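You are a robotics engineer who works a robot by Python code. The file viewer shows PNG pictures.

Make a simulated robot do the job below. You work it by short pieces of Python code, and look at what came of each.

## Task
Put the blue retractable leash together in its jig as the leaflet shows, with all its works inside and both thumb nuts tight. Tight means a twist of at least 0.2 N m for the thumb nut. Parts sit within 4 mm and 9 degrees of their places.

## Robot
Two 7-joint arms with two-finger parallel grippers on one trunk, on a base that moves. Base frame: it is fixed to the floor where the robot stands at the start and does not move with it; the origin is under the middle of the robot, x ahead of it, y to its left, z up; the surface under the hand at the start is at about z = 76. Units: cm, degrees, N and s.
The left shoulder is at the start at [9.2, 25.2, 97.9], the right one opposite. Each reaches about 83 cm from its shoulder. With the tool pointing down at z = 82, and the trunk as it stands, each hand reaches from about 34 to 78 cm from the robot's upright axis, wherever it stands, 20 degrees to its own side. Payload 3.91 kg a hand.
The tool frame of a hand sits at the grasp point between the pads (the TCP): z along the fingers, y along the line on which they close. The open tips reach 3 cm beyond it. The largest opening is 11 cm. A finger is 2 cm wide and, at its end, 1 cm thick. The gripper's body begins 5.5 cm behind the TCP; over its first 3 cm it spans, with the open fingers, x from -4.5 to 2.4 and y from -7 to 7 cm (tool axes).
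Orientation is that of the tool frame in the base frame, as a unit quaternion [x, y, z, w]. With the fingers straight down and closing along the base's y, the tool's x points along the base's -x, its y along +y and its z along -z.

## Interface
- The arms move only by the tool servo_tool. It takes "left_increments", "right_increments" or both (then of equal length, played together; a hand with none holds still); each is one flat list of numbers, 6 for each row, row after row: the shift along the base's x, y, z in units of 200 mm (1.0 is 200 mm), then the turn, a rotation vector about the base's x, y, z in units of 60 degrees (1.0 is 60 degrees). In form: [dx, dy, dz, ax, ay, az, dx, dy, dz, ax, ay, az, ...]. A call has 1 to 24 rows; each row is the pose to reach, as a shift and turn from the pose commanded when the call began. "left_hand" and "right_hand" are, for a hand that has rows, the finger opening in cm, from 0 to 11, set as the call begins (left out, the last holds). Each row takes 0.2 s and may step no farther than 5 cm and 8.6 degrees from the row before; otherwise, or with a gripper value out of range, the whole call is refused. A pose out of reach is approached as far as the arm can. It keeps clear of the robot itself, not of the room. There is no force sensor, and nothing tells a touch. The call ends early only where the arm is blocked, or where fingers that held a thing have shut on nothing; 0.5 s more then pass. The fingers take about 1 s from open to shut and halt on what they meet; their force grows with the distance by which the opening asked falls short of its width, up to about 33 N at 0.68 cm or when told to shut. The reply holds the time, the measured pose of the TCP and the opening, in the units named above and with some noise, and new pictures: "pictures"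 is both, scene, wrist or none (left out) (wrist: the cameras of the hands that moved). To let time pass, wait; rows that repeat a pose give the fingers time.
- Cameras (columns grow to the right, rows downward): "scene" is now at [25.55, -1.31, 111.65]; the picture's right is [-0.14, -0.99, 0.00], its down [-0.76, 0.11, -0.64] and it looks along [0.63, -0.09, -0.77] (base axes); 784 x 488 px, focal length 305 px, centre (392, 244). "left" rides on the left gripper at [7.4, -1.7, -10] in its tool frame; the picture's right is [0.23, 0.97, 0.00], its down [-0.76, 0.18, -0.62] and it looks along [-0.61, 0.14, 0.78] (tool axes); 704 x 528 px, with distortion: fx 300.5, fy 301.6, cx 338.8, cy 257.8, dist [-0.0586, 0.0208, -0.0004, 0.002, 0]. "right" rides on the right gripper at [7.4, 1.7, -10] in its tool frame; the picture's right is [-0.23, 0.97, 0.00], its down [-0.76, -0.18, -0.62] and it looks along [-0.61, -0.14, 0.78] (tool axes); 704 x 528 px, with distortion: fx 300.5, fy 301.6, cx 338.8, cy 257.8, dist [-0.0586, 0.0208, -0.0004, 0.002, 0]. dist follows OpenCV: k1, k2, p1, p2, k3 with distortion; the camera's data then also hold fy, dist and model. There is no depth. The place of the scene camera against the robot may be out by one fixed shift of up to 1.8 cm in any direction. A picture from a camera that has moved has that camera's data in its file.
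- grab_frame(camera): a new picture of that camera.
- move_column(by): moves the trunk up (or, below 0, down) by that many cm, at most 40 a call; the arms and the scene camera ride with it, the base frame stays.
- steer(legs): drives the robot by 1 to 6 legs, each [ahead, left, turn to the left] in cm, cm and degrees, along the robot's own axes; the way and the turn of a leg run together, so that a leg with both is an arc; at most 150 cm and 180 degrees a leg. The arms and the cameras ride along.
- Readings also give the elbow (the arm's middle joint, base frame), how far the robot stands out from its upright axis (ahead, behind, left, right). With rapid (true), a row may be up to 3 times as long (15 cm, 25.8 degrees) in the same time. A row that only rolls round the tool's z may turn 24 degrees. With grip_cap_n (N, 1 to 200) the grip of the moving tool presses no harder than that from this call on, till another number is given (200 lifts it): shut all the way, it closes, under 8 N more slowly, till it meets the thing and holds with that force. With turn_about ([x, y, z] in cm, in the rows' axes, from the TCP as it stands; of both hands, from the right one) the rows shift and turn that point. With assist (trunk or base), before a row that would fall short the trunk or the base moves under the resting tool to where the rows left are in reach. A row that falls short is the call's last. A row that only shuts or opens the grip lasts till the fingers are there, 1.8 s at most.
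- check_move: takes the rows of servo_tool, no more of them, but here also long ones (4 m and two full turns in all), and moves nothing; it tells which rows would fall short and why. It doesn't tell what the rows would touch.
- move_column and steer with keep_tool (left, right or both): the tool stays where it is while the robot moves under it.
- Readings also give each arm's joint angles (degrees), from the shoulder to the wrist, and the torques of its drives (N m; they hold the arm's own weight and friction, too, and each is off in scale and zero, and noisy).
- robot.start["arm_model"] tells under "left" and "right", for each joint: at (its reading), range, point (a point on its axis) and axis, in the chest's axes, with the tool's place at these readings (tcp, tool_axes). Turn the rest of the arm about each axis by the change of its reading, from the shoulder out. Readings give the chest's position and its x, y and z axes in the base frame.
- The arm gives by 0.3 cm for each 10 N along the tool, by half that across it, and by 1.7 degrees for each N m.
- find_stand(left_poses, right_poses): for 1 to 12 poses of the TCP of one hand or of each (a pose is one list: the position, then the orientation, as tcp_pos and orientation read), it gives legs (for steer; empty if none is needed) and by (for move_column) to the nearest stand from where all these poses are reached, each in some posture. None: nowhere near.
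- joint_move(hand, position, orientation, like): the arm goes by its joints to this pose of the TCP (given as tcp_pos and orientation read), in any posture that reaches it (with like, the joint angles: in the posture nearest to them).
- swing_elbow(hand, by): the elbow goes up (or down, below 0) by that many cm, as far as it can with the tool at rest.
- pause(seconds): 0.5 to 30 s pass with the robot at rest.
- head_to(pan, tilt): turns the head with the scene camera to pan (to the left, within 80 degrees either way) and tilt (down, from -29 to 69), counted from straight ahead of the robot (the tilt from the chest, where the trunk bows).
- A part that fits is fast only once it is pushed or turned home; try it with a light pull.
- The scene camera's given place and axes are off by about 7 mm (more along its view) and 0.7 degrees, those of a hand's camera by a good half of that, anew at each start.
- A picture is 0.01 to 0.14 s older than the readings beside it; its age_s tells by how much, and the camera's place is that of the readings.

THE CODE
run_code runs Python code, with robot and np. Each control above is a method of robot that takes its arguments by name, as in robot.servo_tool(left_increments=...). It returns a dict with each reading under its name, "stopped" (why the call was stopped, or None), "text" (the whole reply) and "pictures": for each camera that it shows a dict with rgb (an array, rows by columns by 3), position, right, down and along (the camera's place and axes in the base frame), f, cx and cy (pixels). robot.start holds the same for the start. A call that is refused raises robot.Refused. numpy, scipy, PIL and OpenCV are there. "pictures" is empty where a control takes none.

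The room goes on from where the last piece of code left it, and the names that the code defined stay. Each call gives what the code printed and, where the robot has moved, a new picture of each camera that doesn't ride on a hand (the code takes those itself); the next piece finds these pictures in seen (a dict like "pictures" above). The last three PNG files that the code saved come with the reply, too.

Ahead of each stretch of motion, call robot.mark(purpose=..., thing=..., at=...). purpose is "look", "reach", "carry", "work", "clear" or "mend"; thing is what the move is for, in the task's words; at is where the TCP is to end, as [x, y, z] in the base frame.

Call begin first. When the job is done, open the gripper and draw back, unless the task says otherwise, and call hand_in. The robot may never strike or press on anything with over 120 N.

Request:
begin()

```text
The code runs in /workdir/runs/start0.
time_s: 0.0
left_tcp_pos: [37.6, 26.53, 101.05]
left_orientation: [0.0, 1.0, 0.0, 0.0]
left_grip_width: 11.0
left_joint angles: [19.8, 127.7, 47.5, 122.8, -46.7, 89.2, -126.1]
left_joint torques: [9.4, 6.44, 5.16, -4.04, -0.07, 0.03, -0.04]
left_elbow: [17.5, 50.36, 118.39]
right_tcp_pos: [42.27, -9.17, 104.61]
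right_orientation: [0.0, 1.0, 0.0, 0.0]
right_grip_width: 11.02
right_joint angles: [146.0, 24.3, -66.4, 102.5, -63.7, 115.2, -92.0]
right_joint torques: [16.71, 2.17, 5.53, -2.71, 0.2, 0.17, 0.15]
right_elbow: [38.6, -36.58, 109.31]
trunk travel left (down, up): [-23.7, 27.7]
robot x, y, heading: [0.37, 0.06, 0.2]
stands out: [47.9, 32.2, 57.9, 43.4]
chest position: [7.61, -0.14, 99.12]
chest axes: [[0.7999, 0.0, -0.6001], [0.0, 1.0, 0.0], [0.6001, 0.0, 0.7999]]
head pan, tilt: [-8.1, 50.4]
at 0 s; pictures: scene
```

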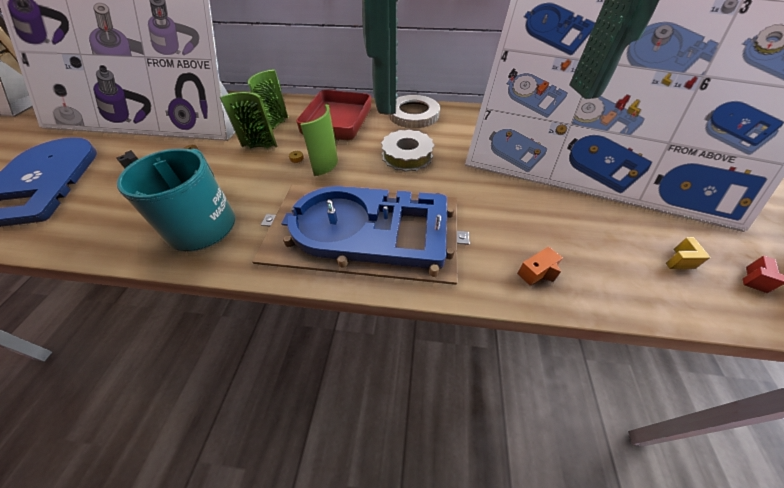

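```python
from PIL import Image
import cv2, os
print(robot.start.keys())
print(robot.start['text'])
print(robot.start['arm_model'])
def save(p,name,s=1):
    im=Image.fromarray(p['rgb'])
    if s!=1: im=im.resize((int(im.width*s),int(im.height*s)),Image.LANCZOS)
    im.save(name+'.png')
P={}
for c in ['scene','left','right']:
    r=robot.grab_frame(camera=c)
    p=r['pictures'][c]; P[c+'0']=p
    print({k:v for k,v in p.items() if k!='rgb'})
    save(p,c+'0',2)
```

```text
dict_keys(['stopped', 'text', 'time_s', 'left_tcp_pos', 'left_orientation', 'left_grip_width', 'left_joint angles', 'left_joint torques', 'left_elbow', 'right_tcp_pos', 'right_orientation', 'right_grip_width', 'right_joint angles', 'right_joint torques', 'right_elbow', 'trunk travel left (down, up)', 'robot x, y, heading', 'stands out', 'chest position', 'chest axes', 'head pan, tilt', 'pictures', 'arm_model'])
time_s: 0.0
left_tcp_pos: [37.6, 26.53, 101.05]
left_orientation: [0.0, 1.0, 0.0, 0.0]
left_grip_width: 11.0
left_joint angles: [19.8, 127.7, 47.5, 122.8, -46.7, 89.2, -126.1]
left_joint torques: [9.4, 6.44, 5.16, -4.04, -0.07, 0.03, -0.04]
left_elbow: [17.5, 50.36, 118.39]
right_tcp_pos: [42.27, -9.17, 104.61]
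right_orientation: [0.0, 1.0, 0.0, 0.0]
right_grip_width: 11.02
right_joint angles: [146.0, 24.3, -66.4, 102.5, -63.7, 115.2, -92.0]
right_joint torques: [16.71, 2.17, 5.53, -2.71, 0.2, 0.17, 0.15]
right_elbow: [38.6, -36.58, 109.31]
trunk travel left (down, up): [-23.7, 27.7]
robot x, y, heading: [0.37, 0.06, 0.2]
stands out: [47.9, 32.2, 57.9, 43.4]
chest position: [7.61, -0.14, 99.12]
chest axes: [[0.7999, 0.0, -0.6001], [0.0, 1.0, 0.0], [0.6001, 0.0, 0.7999]]
head pan, tilt: [-8.1, 50.4]
{'left': {'at': [19.8, 127.74, 47.53, 122.76, -46.65, 89.17, -126.12], 'range': [[-66.0, 170.0], [-23.0, 147.0], [-147.0, 147.0], [2.0, 144.0], [-164.0, 164.0], [-115.0, 115.0], [-172.0, 172.0]], 'point': [[2.0, 18.2, 0.0], [2.0, 25.2, 0.0], [-0.07, 33.1, 5.75], [-3.59, 50.16, 21.5], [1.32, 43.49, 27.58], [11.35, 26.61, 34.73], [14.66, 26.61, 30.33]], 'axis': [[0.0, -1.0, 0.0], [0.9409, 0.0, 0.3387], [0.2073, -0.7908, -0.5759], [0.8749, 0.4133, -0.2525], [-0.4803, 0.8076, -0.3422], [0.646, 0.5896, 0.4848], [-0.6002, -0.0001, 0.7999]], 'slides': [False, False, False, False, False, False, False], 'tcp': [22.76, 26.62, 19.53], 'tool_axes': [[-0.7999, -0.0001, -0.6002], [-0.0001, 1.0, 0.0], [0.6002, 0.0001, -0.7999]]}, 'right': {'at': [146.01, 24.26, -66.39, 102.52, -63.72, 115.16, -92.01], 'range': [[-66.0, 170.0], [-23.0, 147.0], [-147.0, 147.0], [2.0, 144.0], [-164.0, 164.0], [-115.0, 115.0], [-172.0, 172.0]], 'point': [[2.0, -18.2, 0.0], [2.0, -25.2, 0.0], [7.09, -29.3, 7.55], [18.6, -36.37, 26.76], [17.76, -28.14, 32.86], [12.97, -9.24, 40.37], [16.27, -9.24, 35.97]], 'axis': [[0.0, -1.0, 0.0], [0.8291, 0.0, -0.5591], [0.5097, -0.4109, 0.7559], [-0.8517, -0.3652, 0.3758], [-0.2292, 0.9046, 0.3595], [-0.7996, 0.0356, -0.5994], [0.5998, -0.0001, -0.8001]], 'slides': [False, False, False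, False, False, False, False], 'tcp': [24.37, -9.24, 25.17], 'tool_axes': [[-0.8001, 0.0005, -0.5998], [0.0005, 1.0, 0.0003], [0.5998, -0.0001, -0.8001]]}}
{'position': array([ 25.55,  -1.31, 111.65]), 'right': array([-0.1404, -0.9901,  0.    ]), 'down': array([-0.7632,  0.1083, -0.6371]), 'along': array([ 0.6307, -0.0895, -0.7708]), 'f': 305.2, 'cx': 392.0, 'cy': 244.0, 'age_s': 0.036}
{'position': array([ 30.26,  24.97, 111.17]), 'right': array([-2.278e-01,  9.737e-01,  2.000e-04]), 'down': array([0.7611, 0.1779, 0.6239]), 'along': array([ 0.6074,  0.1422, -0.7816]), 'f': 300.5, 'cx': 338.8, 'cy': 257.8, 'fy': 301.6, 'dist': array([-0.0586,  0.0208, -0.0004,  0.002 ,  0.    ]), 'model': 'radial', 'age_s': 0.019}
{'position': array([ 34.92,  -7.69, 114.59]), 'right': array([ 2.284e-01,  9.735e-01, -2.000e-04]), 'down': array([ 0.7613, -0.1785,  0.6234]), 'along': array([ 0.6069, -0.1426, -0.7819]), 'f': 300.5, 'cx': 338.8, 'cy': 257.8, 'fy': 301.6, 'dist': array([-0.0586,  0.0208, -0.0004,  0.002 ,  0.    ]), 'model': 'radial', 'age_s': 0.032}
at 0 s; pictures: scene0.png, left0.png, right0.png
```

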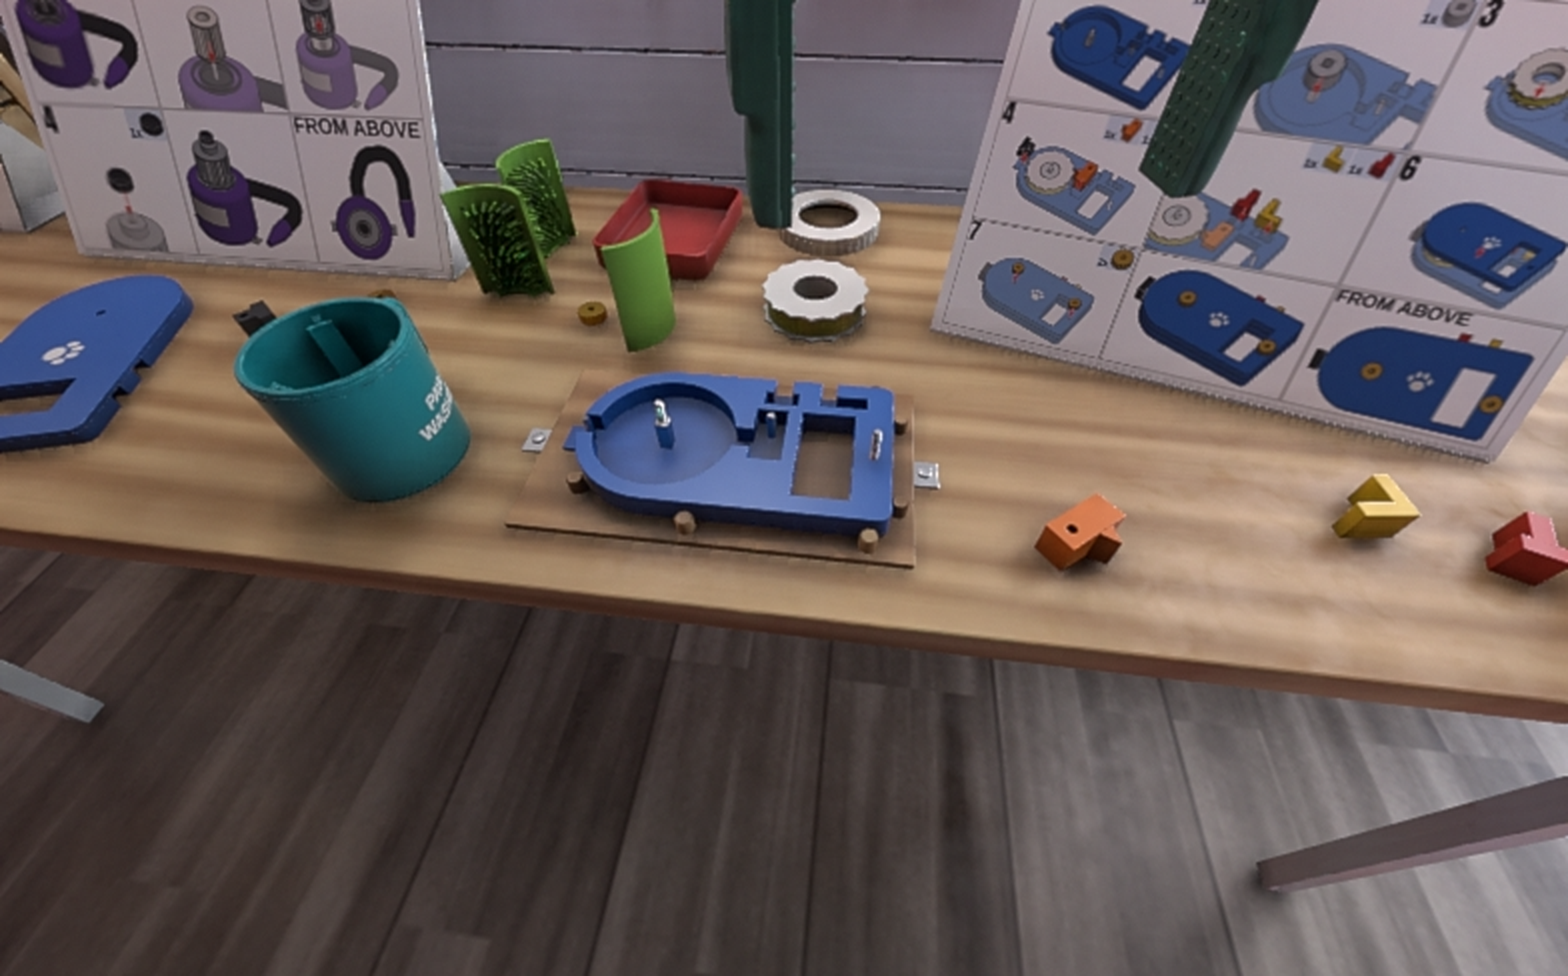

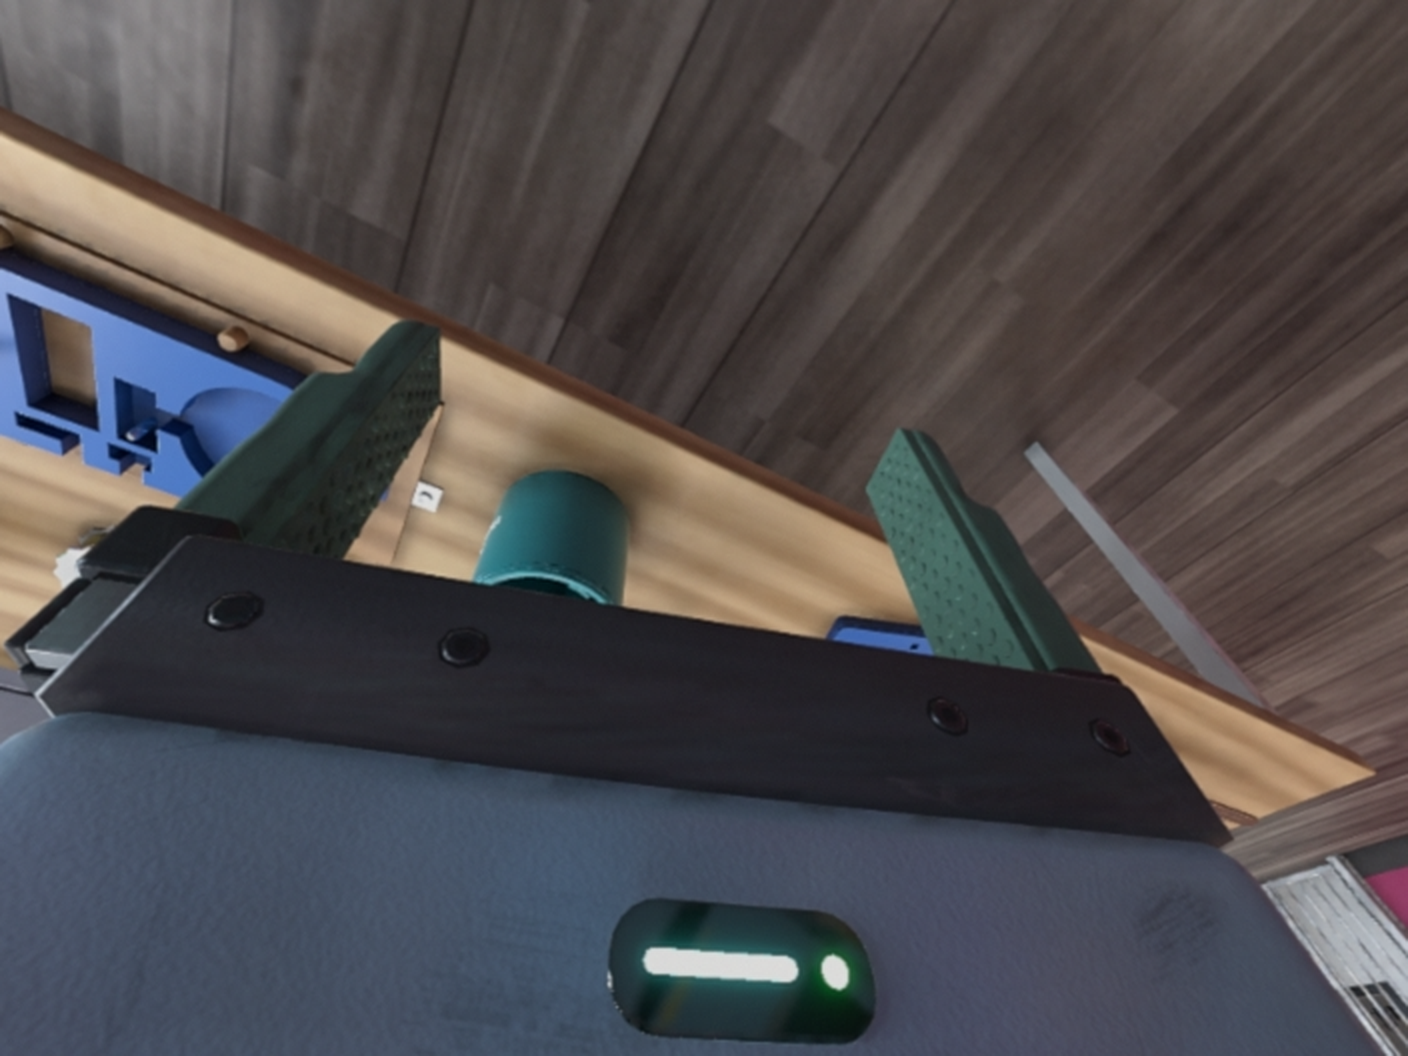

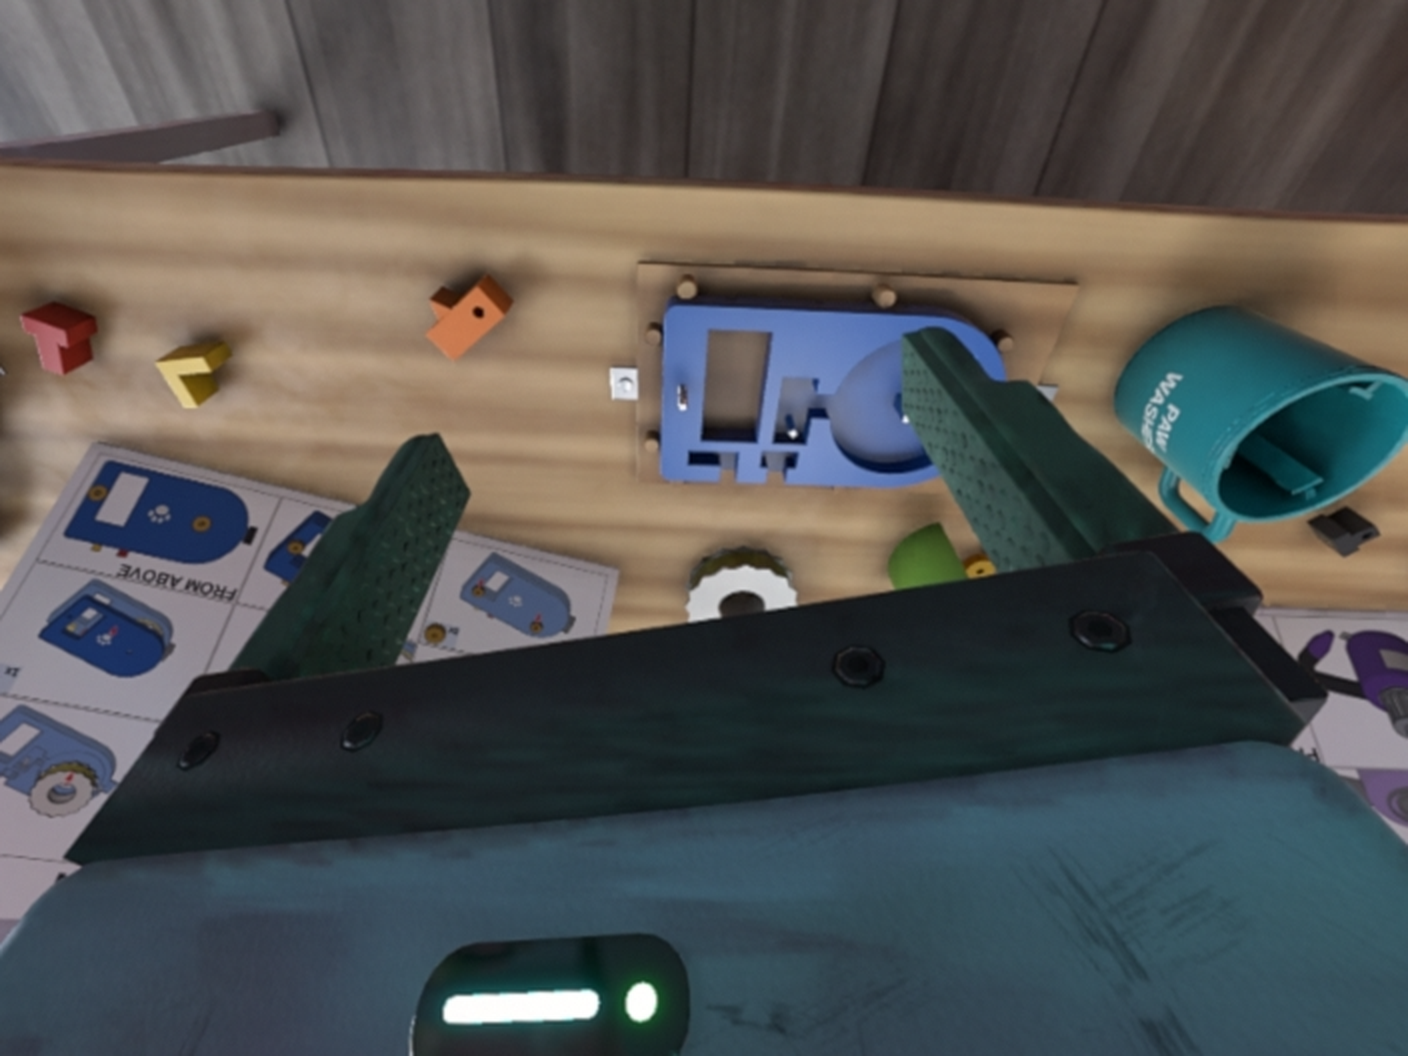

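```python
robot.mark(purpose="look",thing="leaflet",at=robot.start['right_tcp_pos'])
r=robot.head_to(pan=-42,tilt=35)
print(r['text'])
p=r['pictures']['scene'];P['s1']=p
print({k:v for k,v in p.items() if k!='rgb'})
save(p,'s1',2)
```

```text
time_s: 1.4
left_tcp_pos: [37.6, 26.53, 101.05]
left_orientation: [0.0, 1.0, 0.0, 0.0]
left_grip_width: 11.0
left_joint angles: [19.8, 127.7, 47.5, 122.8, -46.7, 89.2, -126.1]
left_joint torques: [9.26, 6.38, 5.14, -4.15, -0.06, 0.02, -0.05]
left_elbow: [17.5, 50.36, 118.39]
right_tcp_pos: [42.27, -9.17, 104.61]
right_orientation: [0.0, 1.0, 0.0, 0.0]
right_grip_width: 11.02
right_joint angles: [146.0, 24.3, -66.4, 102.5, -63.7, 115.2, -92.0]
right_joint torques: [16.83, 1.61, 5.27, -2.5, 0.15, 0.14, 0.15]
right_elbow: [38.6, -36.58, 109.31]
trunk travel left (down, up): [-23.7, 27.7]
robot x, y, heading: [0.37, 0.06, 0.2]
stands out: [47.9, 32.2, 57.9, 43.4]
chest position: [7.61, -0.14, 99.12]
chest axes: [[0.7999, 0.0, -0.6001], [0.0, 1.0, 0.0], [0.6001, 0.0, 0.7999]]
head pan, tilt: [-42.1, 35.0]
{'position': array([ 24.44,  -7.34, 114.4 ]), 'right': array([-0.6699, -0.7424,  0.    ]), 'down': array([-0.4256,  0.3841, -0.8193]), 'along': array([ 0.6083, -0.5489, -0.5733]), 'f': 305.2, 'cx': 392.0, 'cy': 244.0, 'age_s': 0.028}
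at 1 s; pictures: scene, s1.png
```

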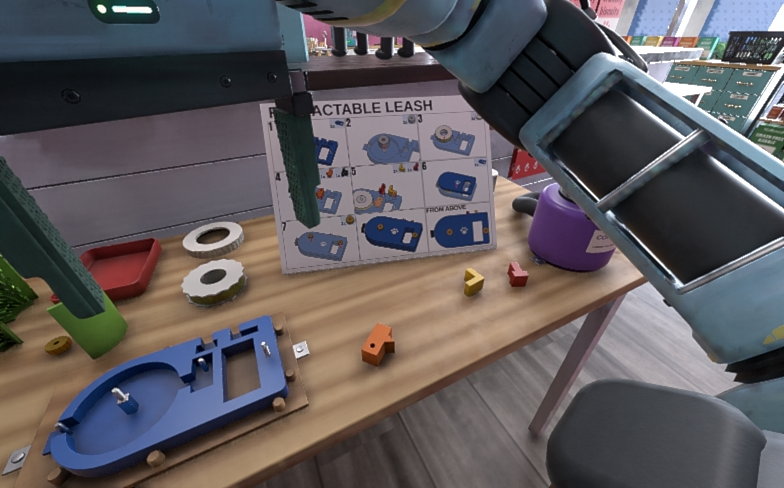

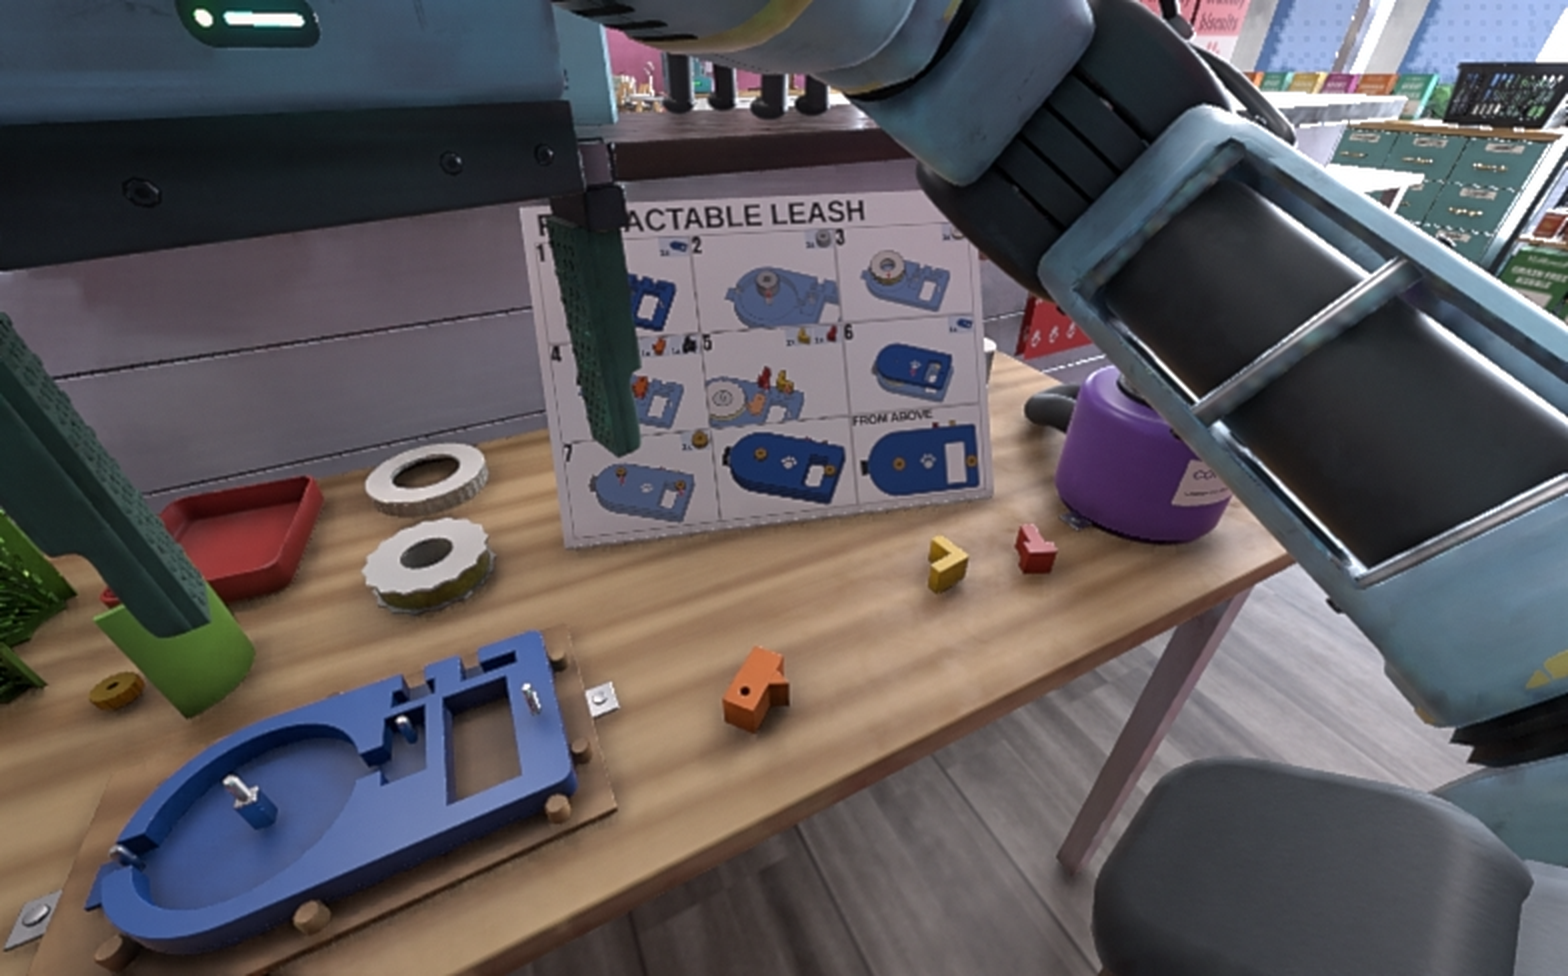

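```python
def grab(c,n=1):
    acc=0
    for i in range(n):
        r=robot.grab_frame(camera=c); p=r['pictures'][c]
        acc=acc+p['rgb'].astype(np.float32)
    p=dict(p); p['rgb']=np.clip(acc/n+0.5,0,255).astype(np.uint8); p['read']={k:v for k,v in r.items() if k not in('pictures','text')}
    return p
def crop(p,box,name,s=4):
    im=Image.fromarray(p['rgb']).crop(box)
    im=im.resize((im.width*s,im.height*s),Image.BICUBIC); im.save(name+'.png')
P['s1']=grab('scene',6)
crop(P['s1'],(255,85,515,285),'leaf1',6)
robot.mark(purpose="look",thing="leash parts",at=robot.start['right_tcp_pos'])
r=robot.head_to(pan=40,tilt=40)
P['s2']=grab('scene',4)
print({k:v for k,v in P['s2'].items() if k!='rgb'})
save(P['s2'],'s2',2)
```

```text
{'position': array([ 25.15,   5.76, 113.54]), 'right': array([ 0.5463, -0.8376,  0.    ]), 'down': array([-0.5331, -0.3477, -0.7713]), 'along': array([ 0.6461,  0.4214, -0.6364]), 'f': 305.2, 'cx': 392.0, 'cy': 244.0, 'age_s': 0.033, 'read': {'stopped': None, 'taken': ''}}
at 3 s; pictures: scene, leaf1.png, s2.png
```

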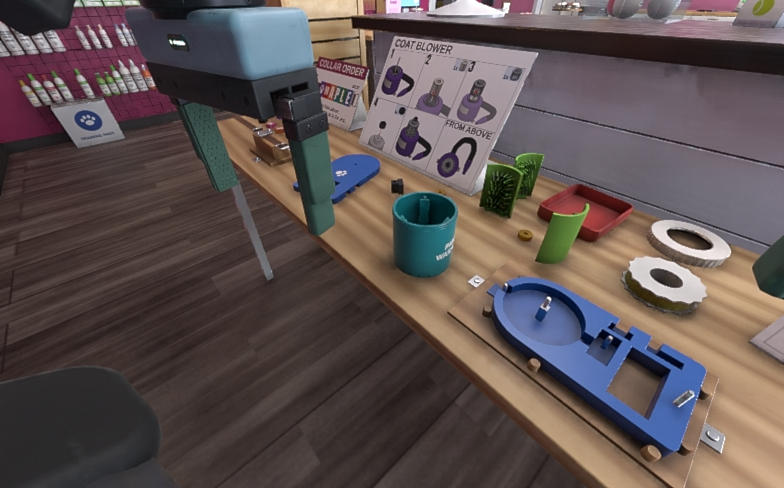

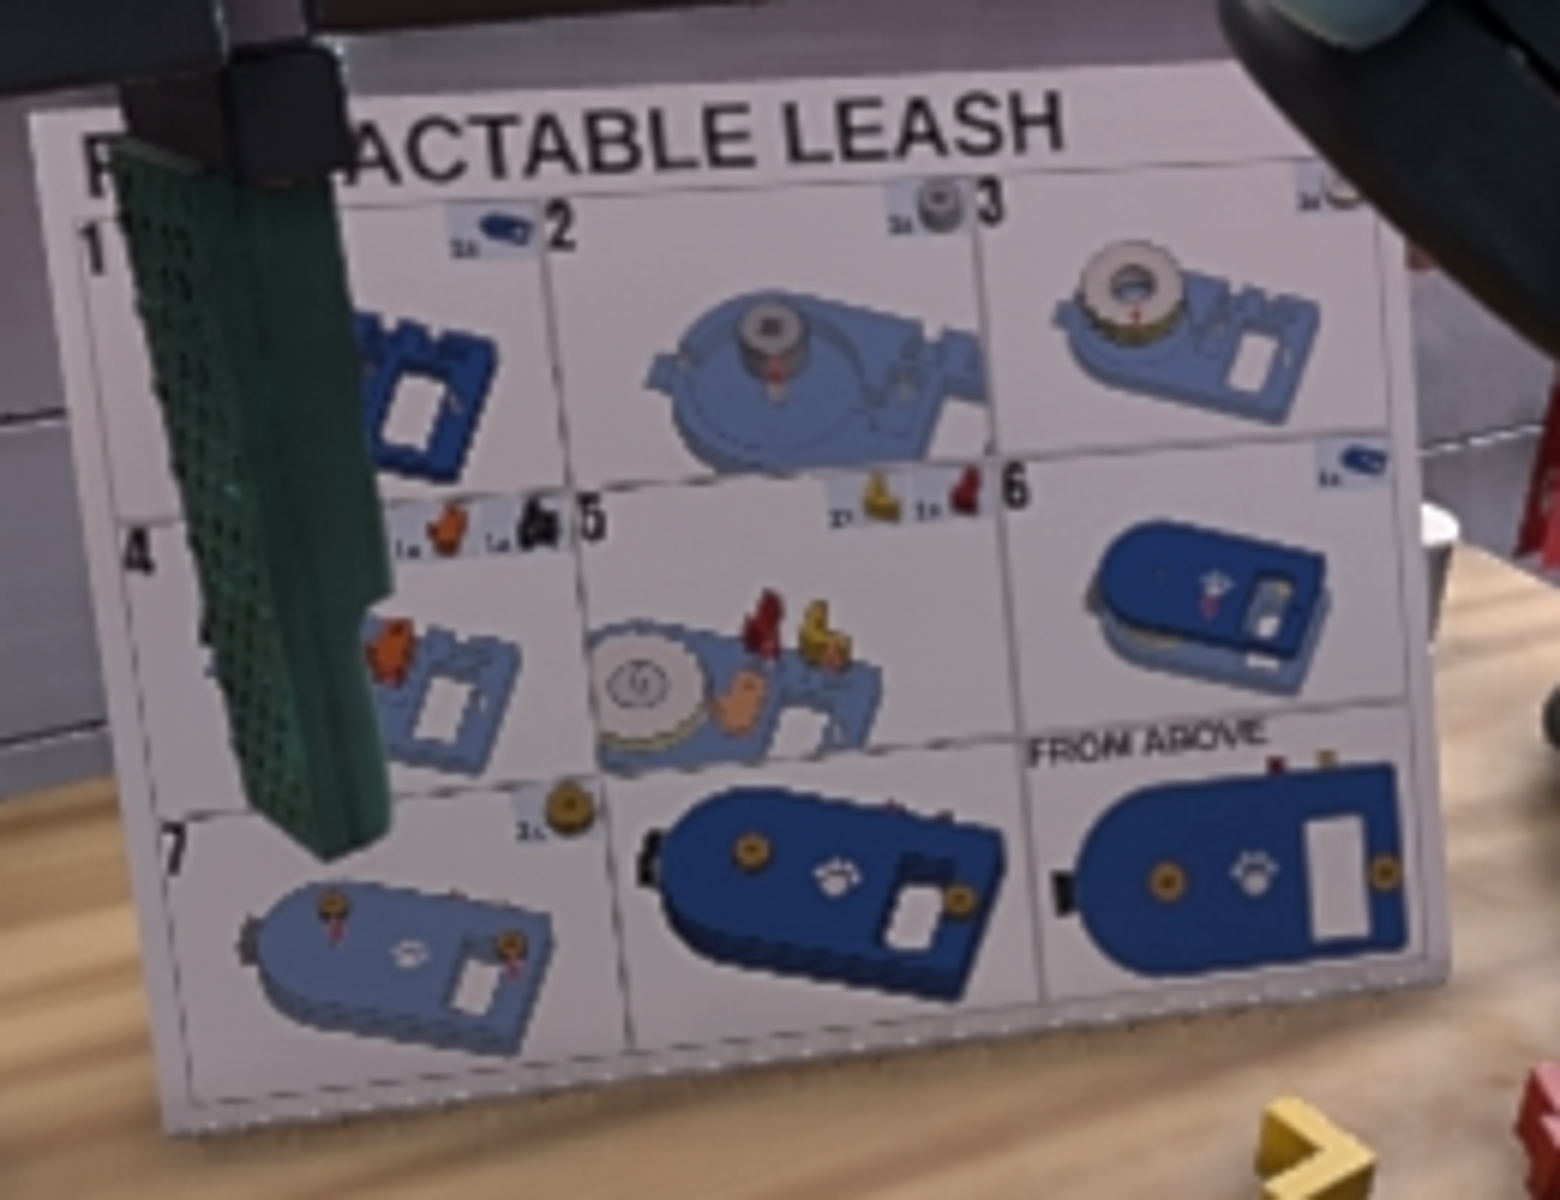

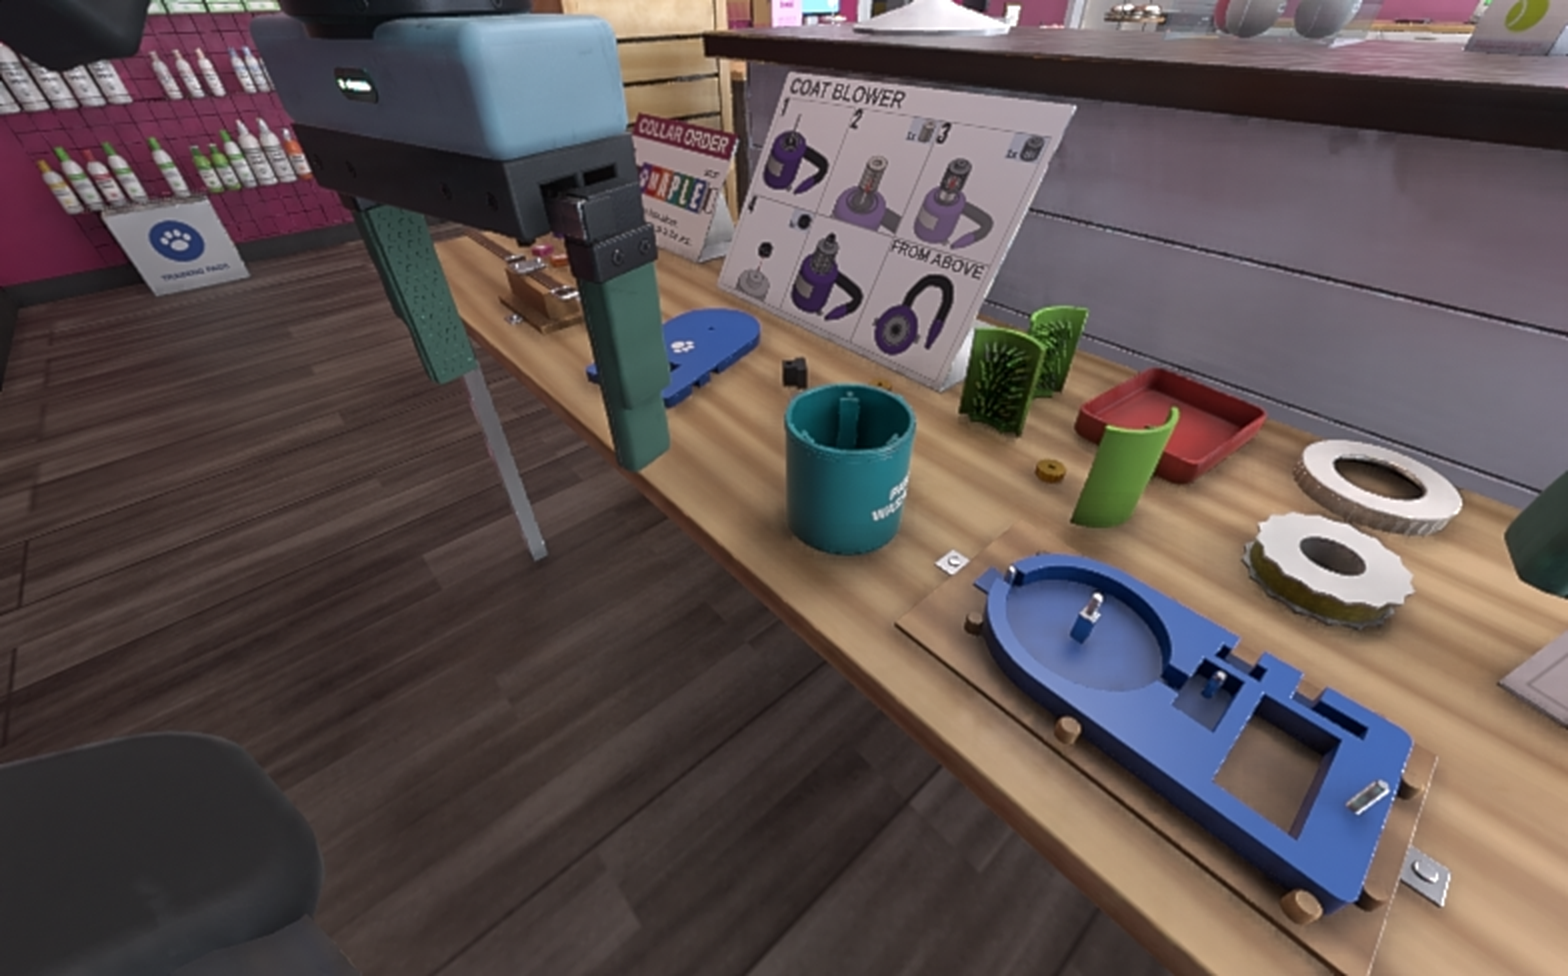

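```python
from scipy.spatial.transform import Rotation as Rot
def Kd(p):
    K=np.array([[p['f'],0,p['cx']],[0,p.get('fy',p['f']),p['cy']],[0,0,1.]])
    d=np.array(p.get('dist',np.zeros(5)),float)
    return K,d
def Rm(p):
    return np.array([p['right'],p['down'],p['along']],float)
def ray(p,u,v):
    K,d=Kd(p)
    x=cv2.undistortPoints(np.array([[[u,v]]],float),K,d)[0,0]
    w=Rm(p).T@np.array([x[0],x[1],1.]); return w/np.linalg.norm(w)
def hit(p,u,v,z):
    w=ray(p,u,v); o=np.array(p['position'],float)
    return o+w*(z-o[2])/w[2]
def proj(p,X):
    X=np.atleast_2d(np.array(X,float)); K,d=Kd(p)
    c=(X-np.array(p['position']))@Rm(p).T
    x=c[:,0]/c[:,2]; y=c[:,1]/c[:,2]; r2=x*x+y*y
    k=1+d[0]*r2+d[1]*r2*r2+d[4]*r2**3
    xd=x*k+2*d[2]*x*y+d[3]*(r2+2*x*x); yd=y*k+d[2]*(r2+2*y*y)+2*d[3]*x*y
    uv=np.stack([K[0,0]*xd+K[0,2],K[1,1]*yd+K[1,2]],1)
    uv[c[:,2]<=0.01]=-1e4
    return uv
def tri(obs):
    A=np.zeros((3,3));b=np.zeros(3)
    for p,u,v in obs:
        w=ray(p,u,v);M=np.eye(3)-np.outer(w,w);A+=M;b+=M@np.array(p['position'])
    X=np.linalg.solve(A,b)
    return X,[np.round(proj(p,X)[0]-[u,v],1) for p,u,v in obs]
def ortho(p,z,xr,yr,name=None,s=20,grid=5):
    # x up, y left
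    H=int((xr[1]-xr[0])*s);W=int((yr[1]-yr[0])*s)
    xs=xr[1]-np.arange(H)/s; ys=yr[1]-np.arange(W)/s
    XX,YY=np.meshgrid(xs,ys,indexing='ij')
    uv=proj(p,np.stack([XX.ravel(),YY.ravel(),np.full(XX.size,z)],1)).astype(np.float32)
    im=cv2.remap(p['rgb'],uv[:,0].reshape(H,W),uv[:,1].reshape(H,W),cv2.INTER_CUBIC)
    if grid:
        ov=im.copy()
        for x in np.arange(np.ceil(xr[0]/grid)*grid,xr[1],grid):
            v=int(round((xr[1]-x)*s));cv2.line(ov,(0,v),(W,v),(255,255,255),1)
        for y in np.arange(np.ceil(yr[0]/grid)*grid,yr[1],grid):
            u=int(round((yr[1]-y)*s));cv2.line(ov,(u,0),(u,H),(255,255,255),1)
        im=cv2.addWeighted(im,0.7,ov,0.3,0)
        for x in np.arange(np.ceil(xr[0]/grid)*grid,xr[1],grid):
            v=int(round((xr[1]-x)*s));cv2.putText(im,'%g'%x,(2,v-2),0,0.5,(255,255,0),1)
        for y in np.arange(np.ceil(yr[0]/grid)*grid,yr[1],grid):
            u=int(round((yr[1]-y)*s));cv2.putText(im,'%g'%y,(u+2,14),0,0.5,(255,255,0),1)
    if name: Image.fromarray(im).save(name+'.png')
    return im
ortho(P['scene0'],76,(30,100),(-50,60),'o0',14)
crop(P['s2'],(370,130,750,330),'c2',4)
crop(P['s1'],(440,140,660,310),'c1',6)
```

```text
at 3 s; pictures: o0.png, c2.png, c1.png
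```

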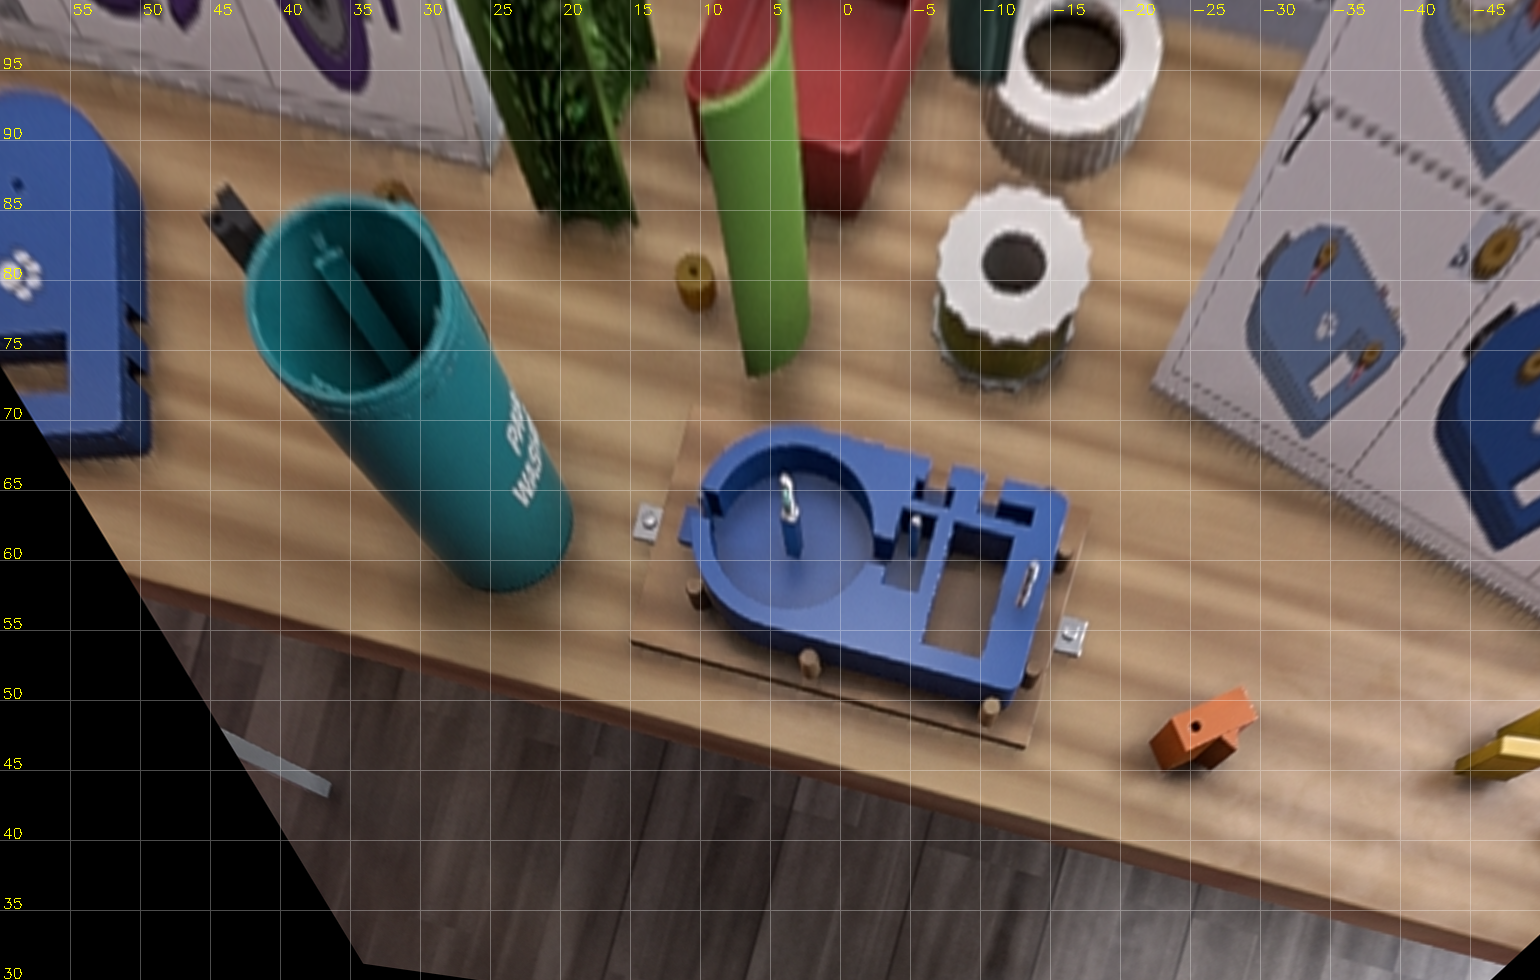

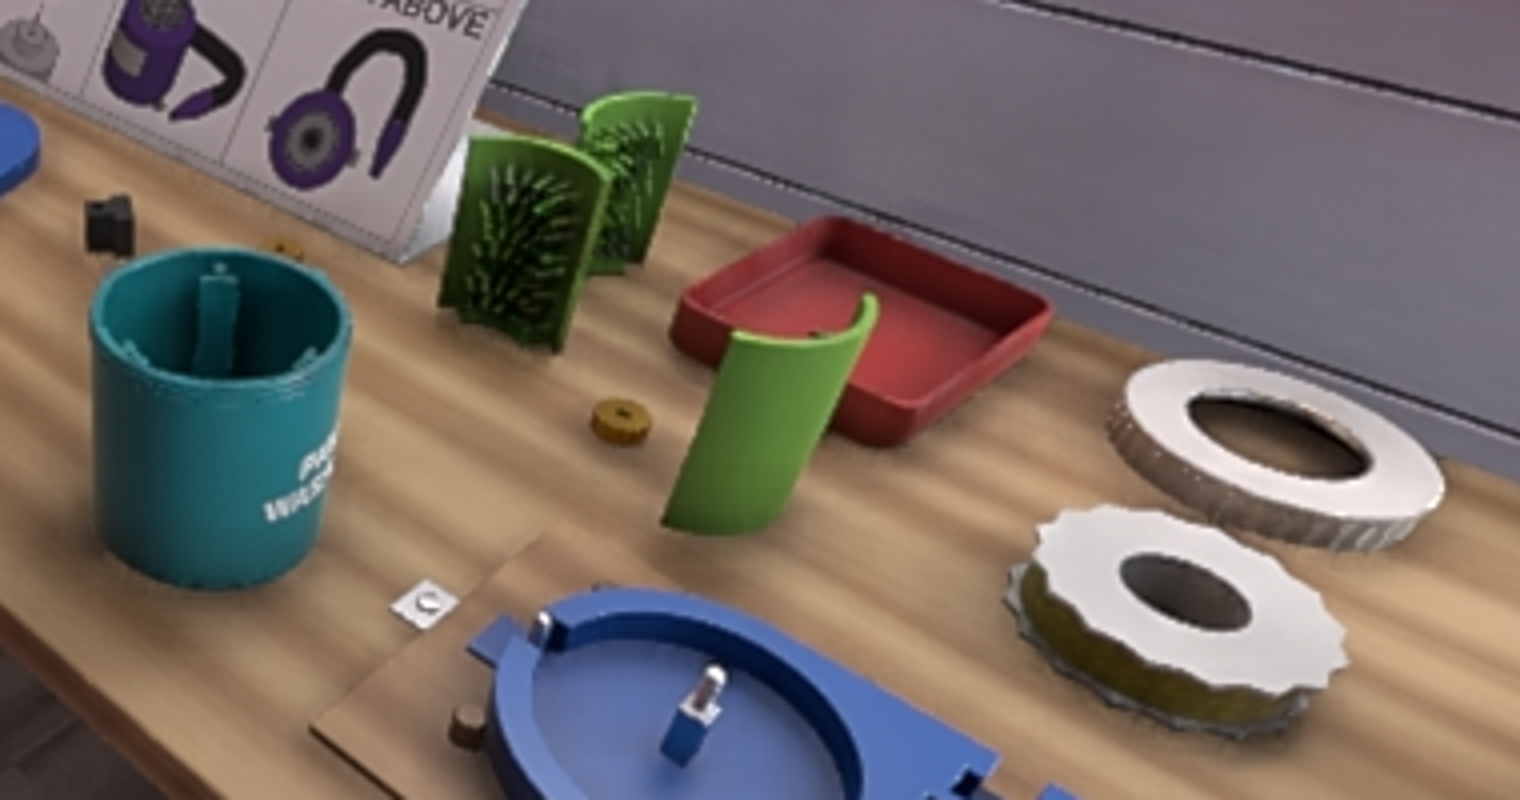

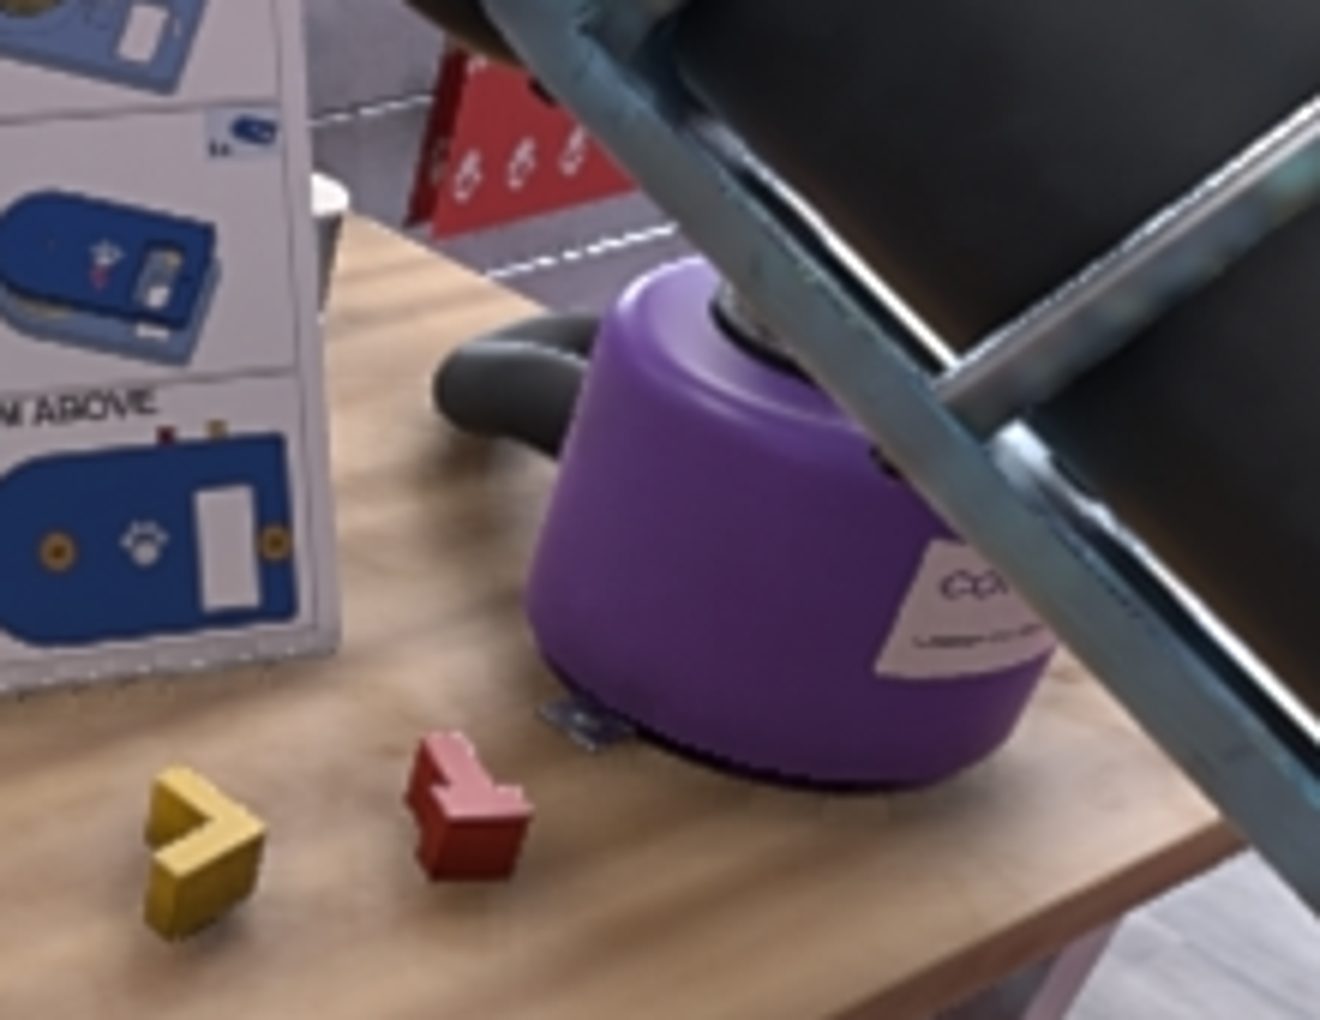

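```python
crop(P['scene0'],(470,0,784,230),'l0',5)
P['right0']=grab('right',8)
p=P['right0']
im=Image.fromarray(p['rgb']).crop((290,115,550,265)).resize((1560,900),Image.BICUBIC).rotate(180); im.save('r0a.png')
im=Image.fromarray(p['rgb']).crop((0,120,270,220)).resize((1620,600),Image.BICUBIC).rotate(180); im.save('r0b.png')
print(hit(P['s1'],493,192,76))
```

```text
[ 65.0902867  -83.48575197  76.        ]
at 3 s; pictures: l0.png, r0a.png, r0b.png
```

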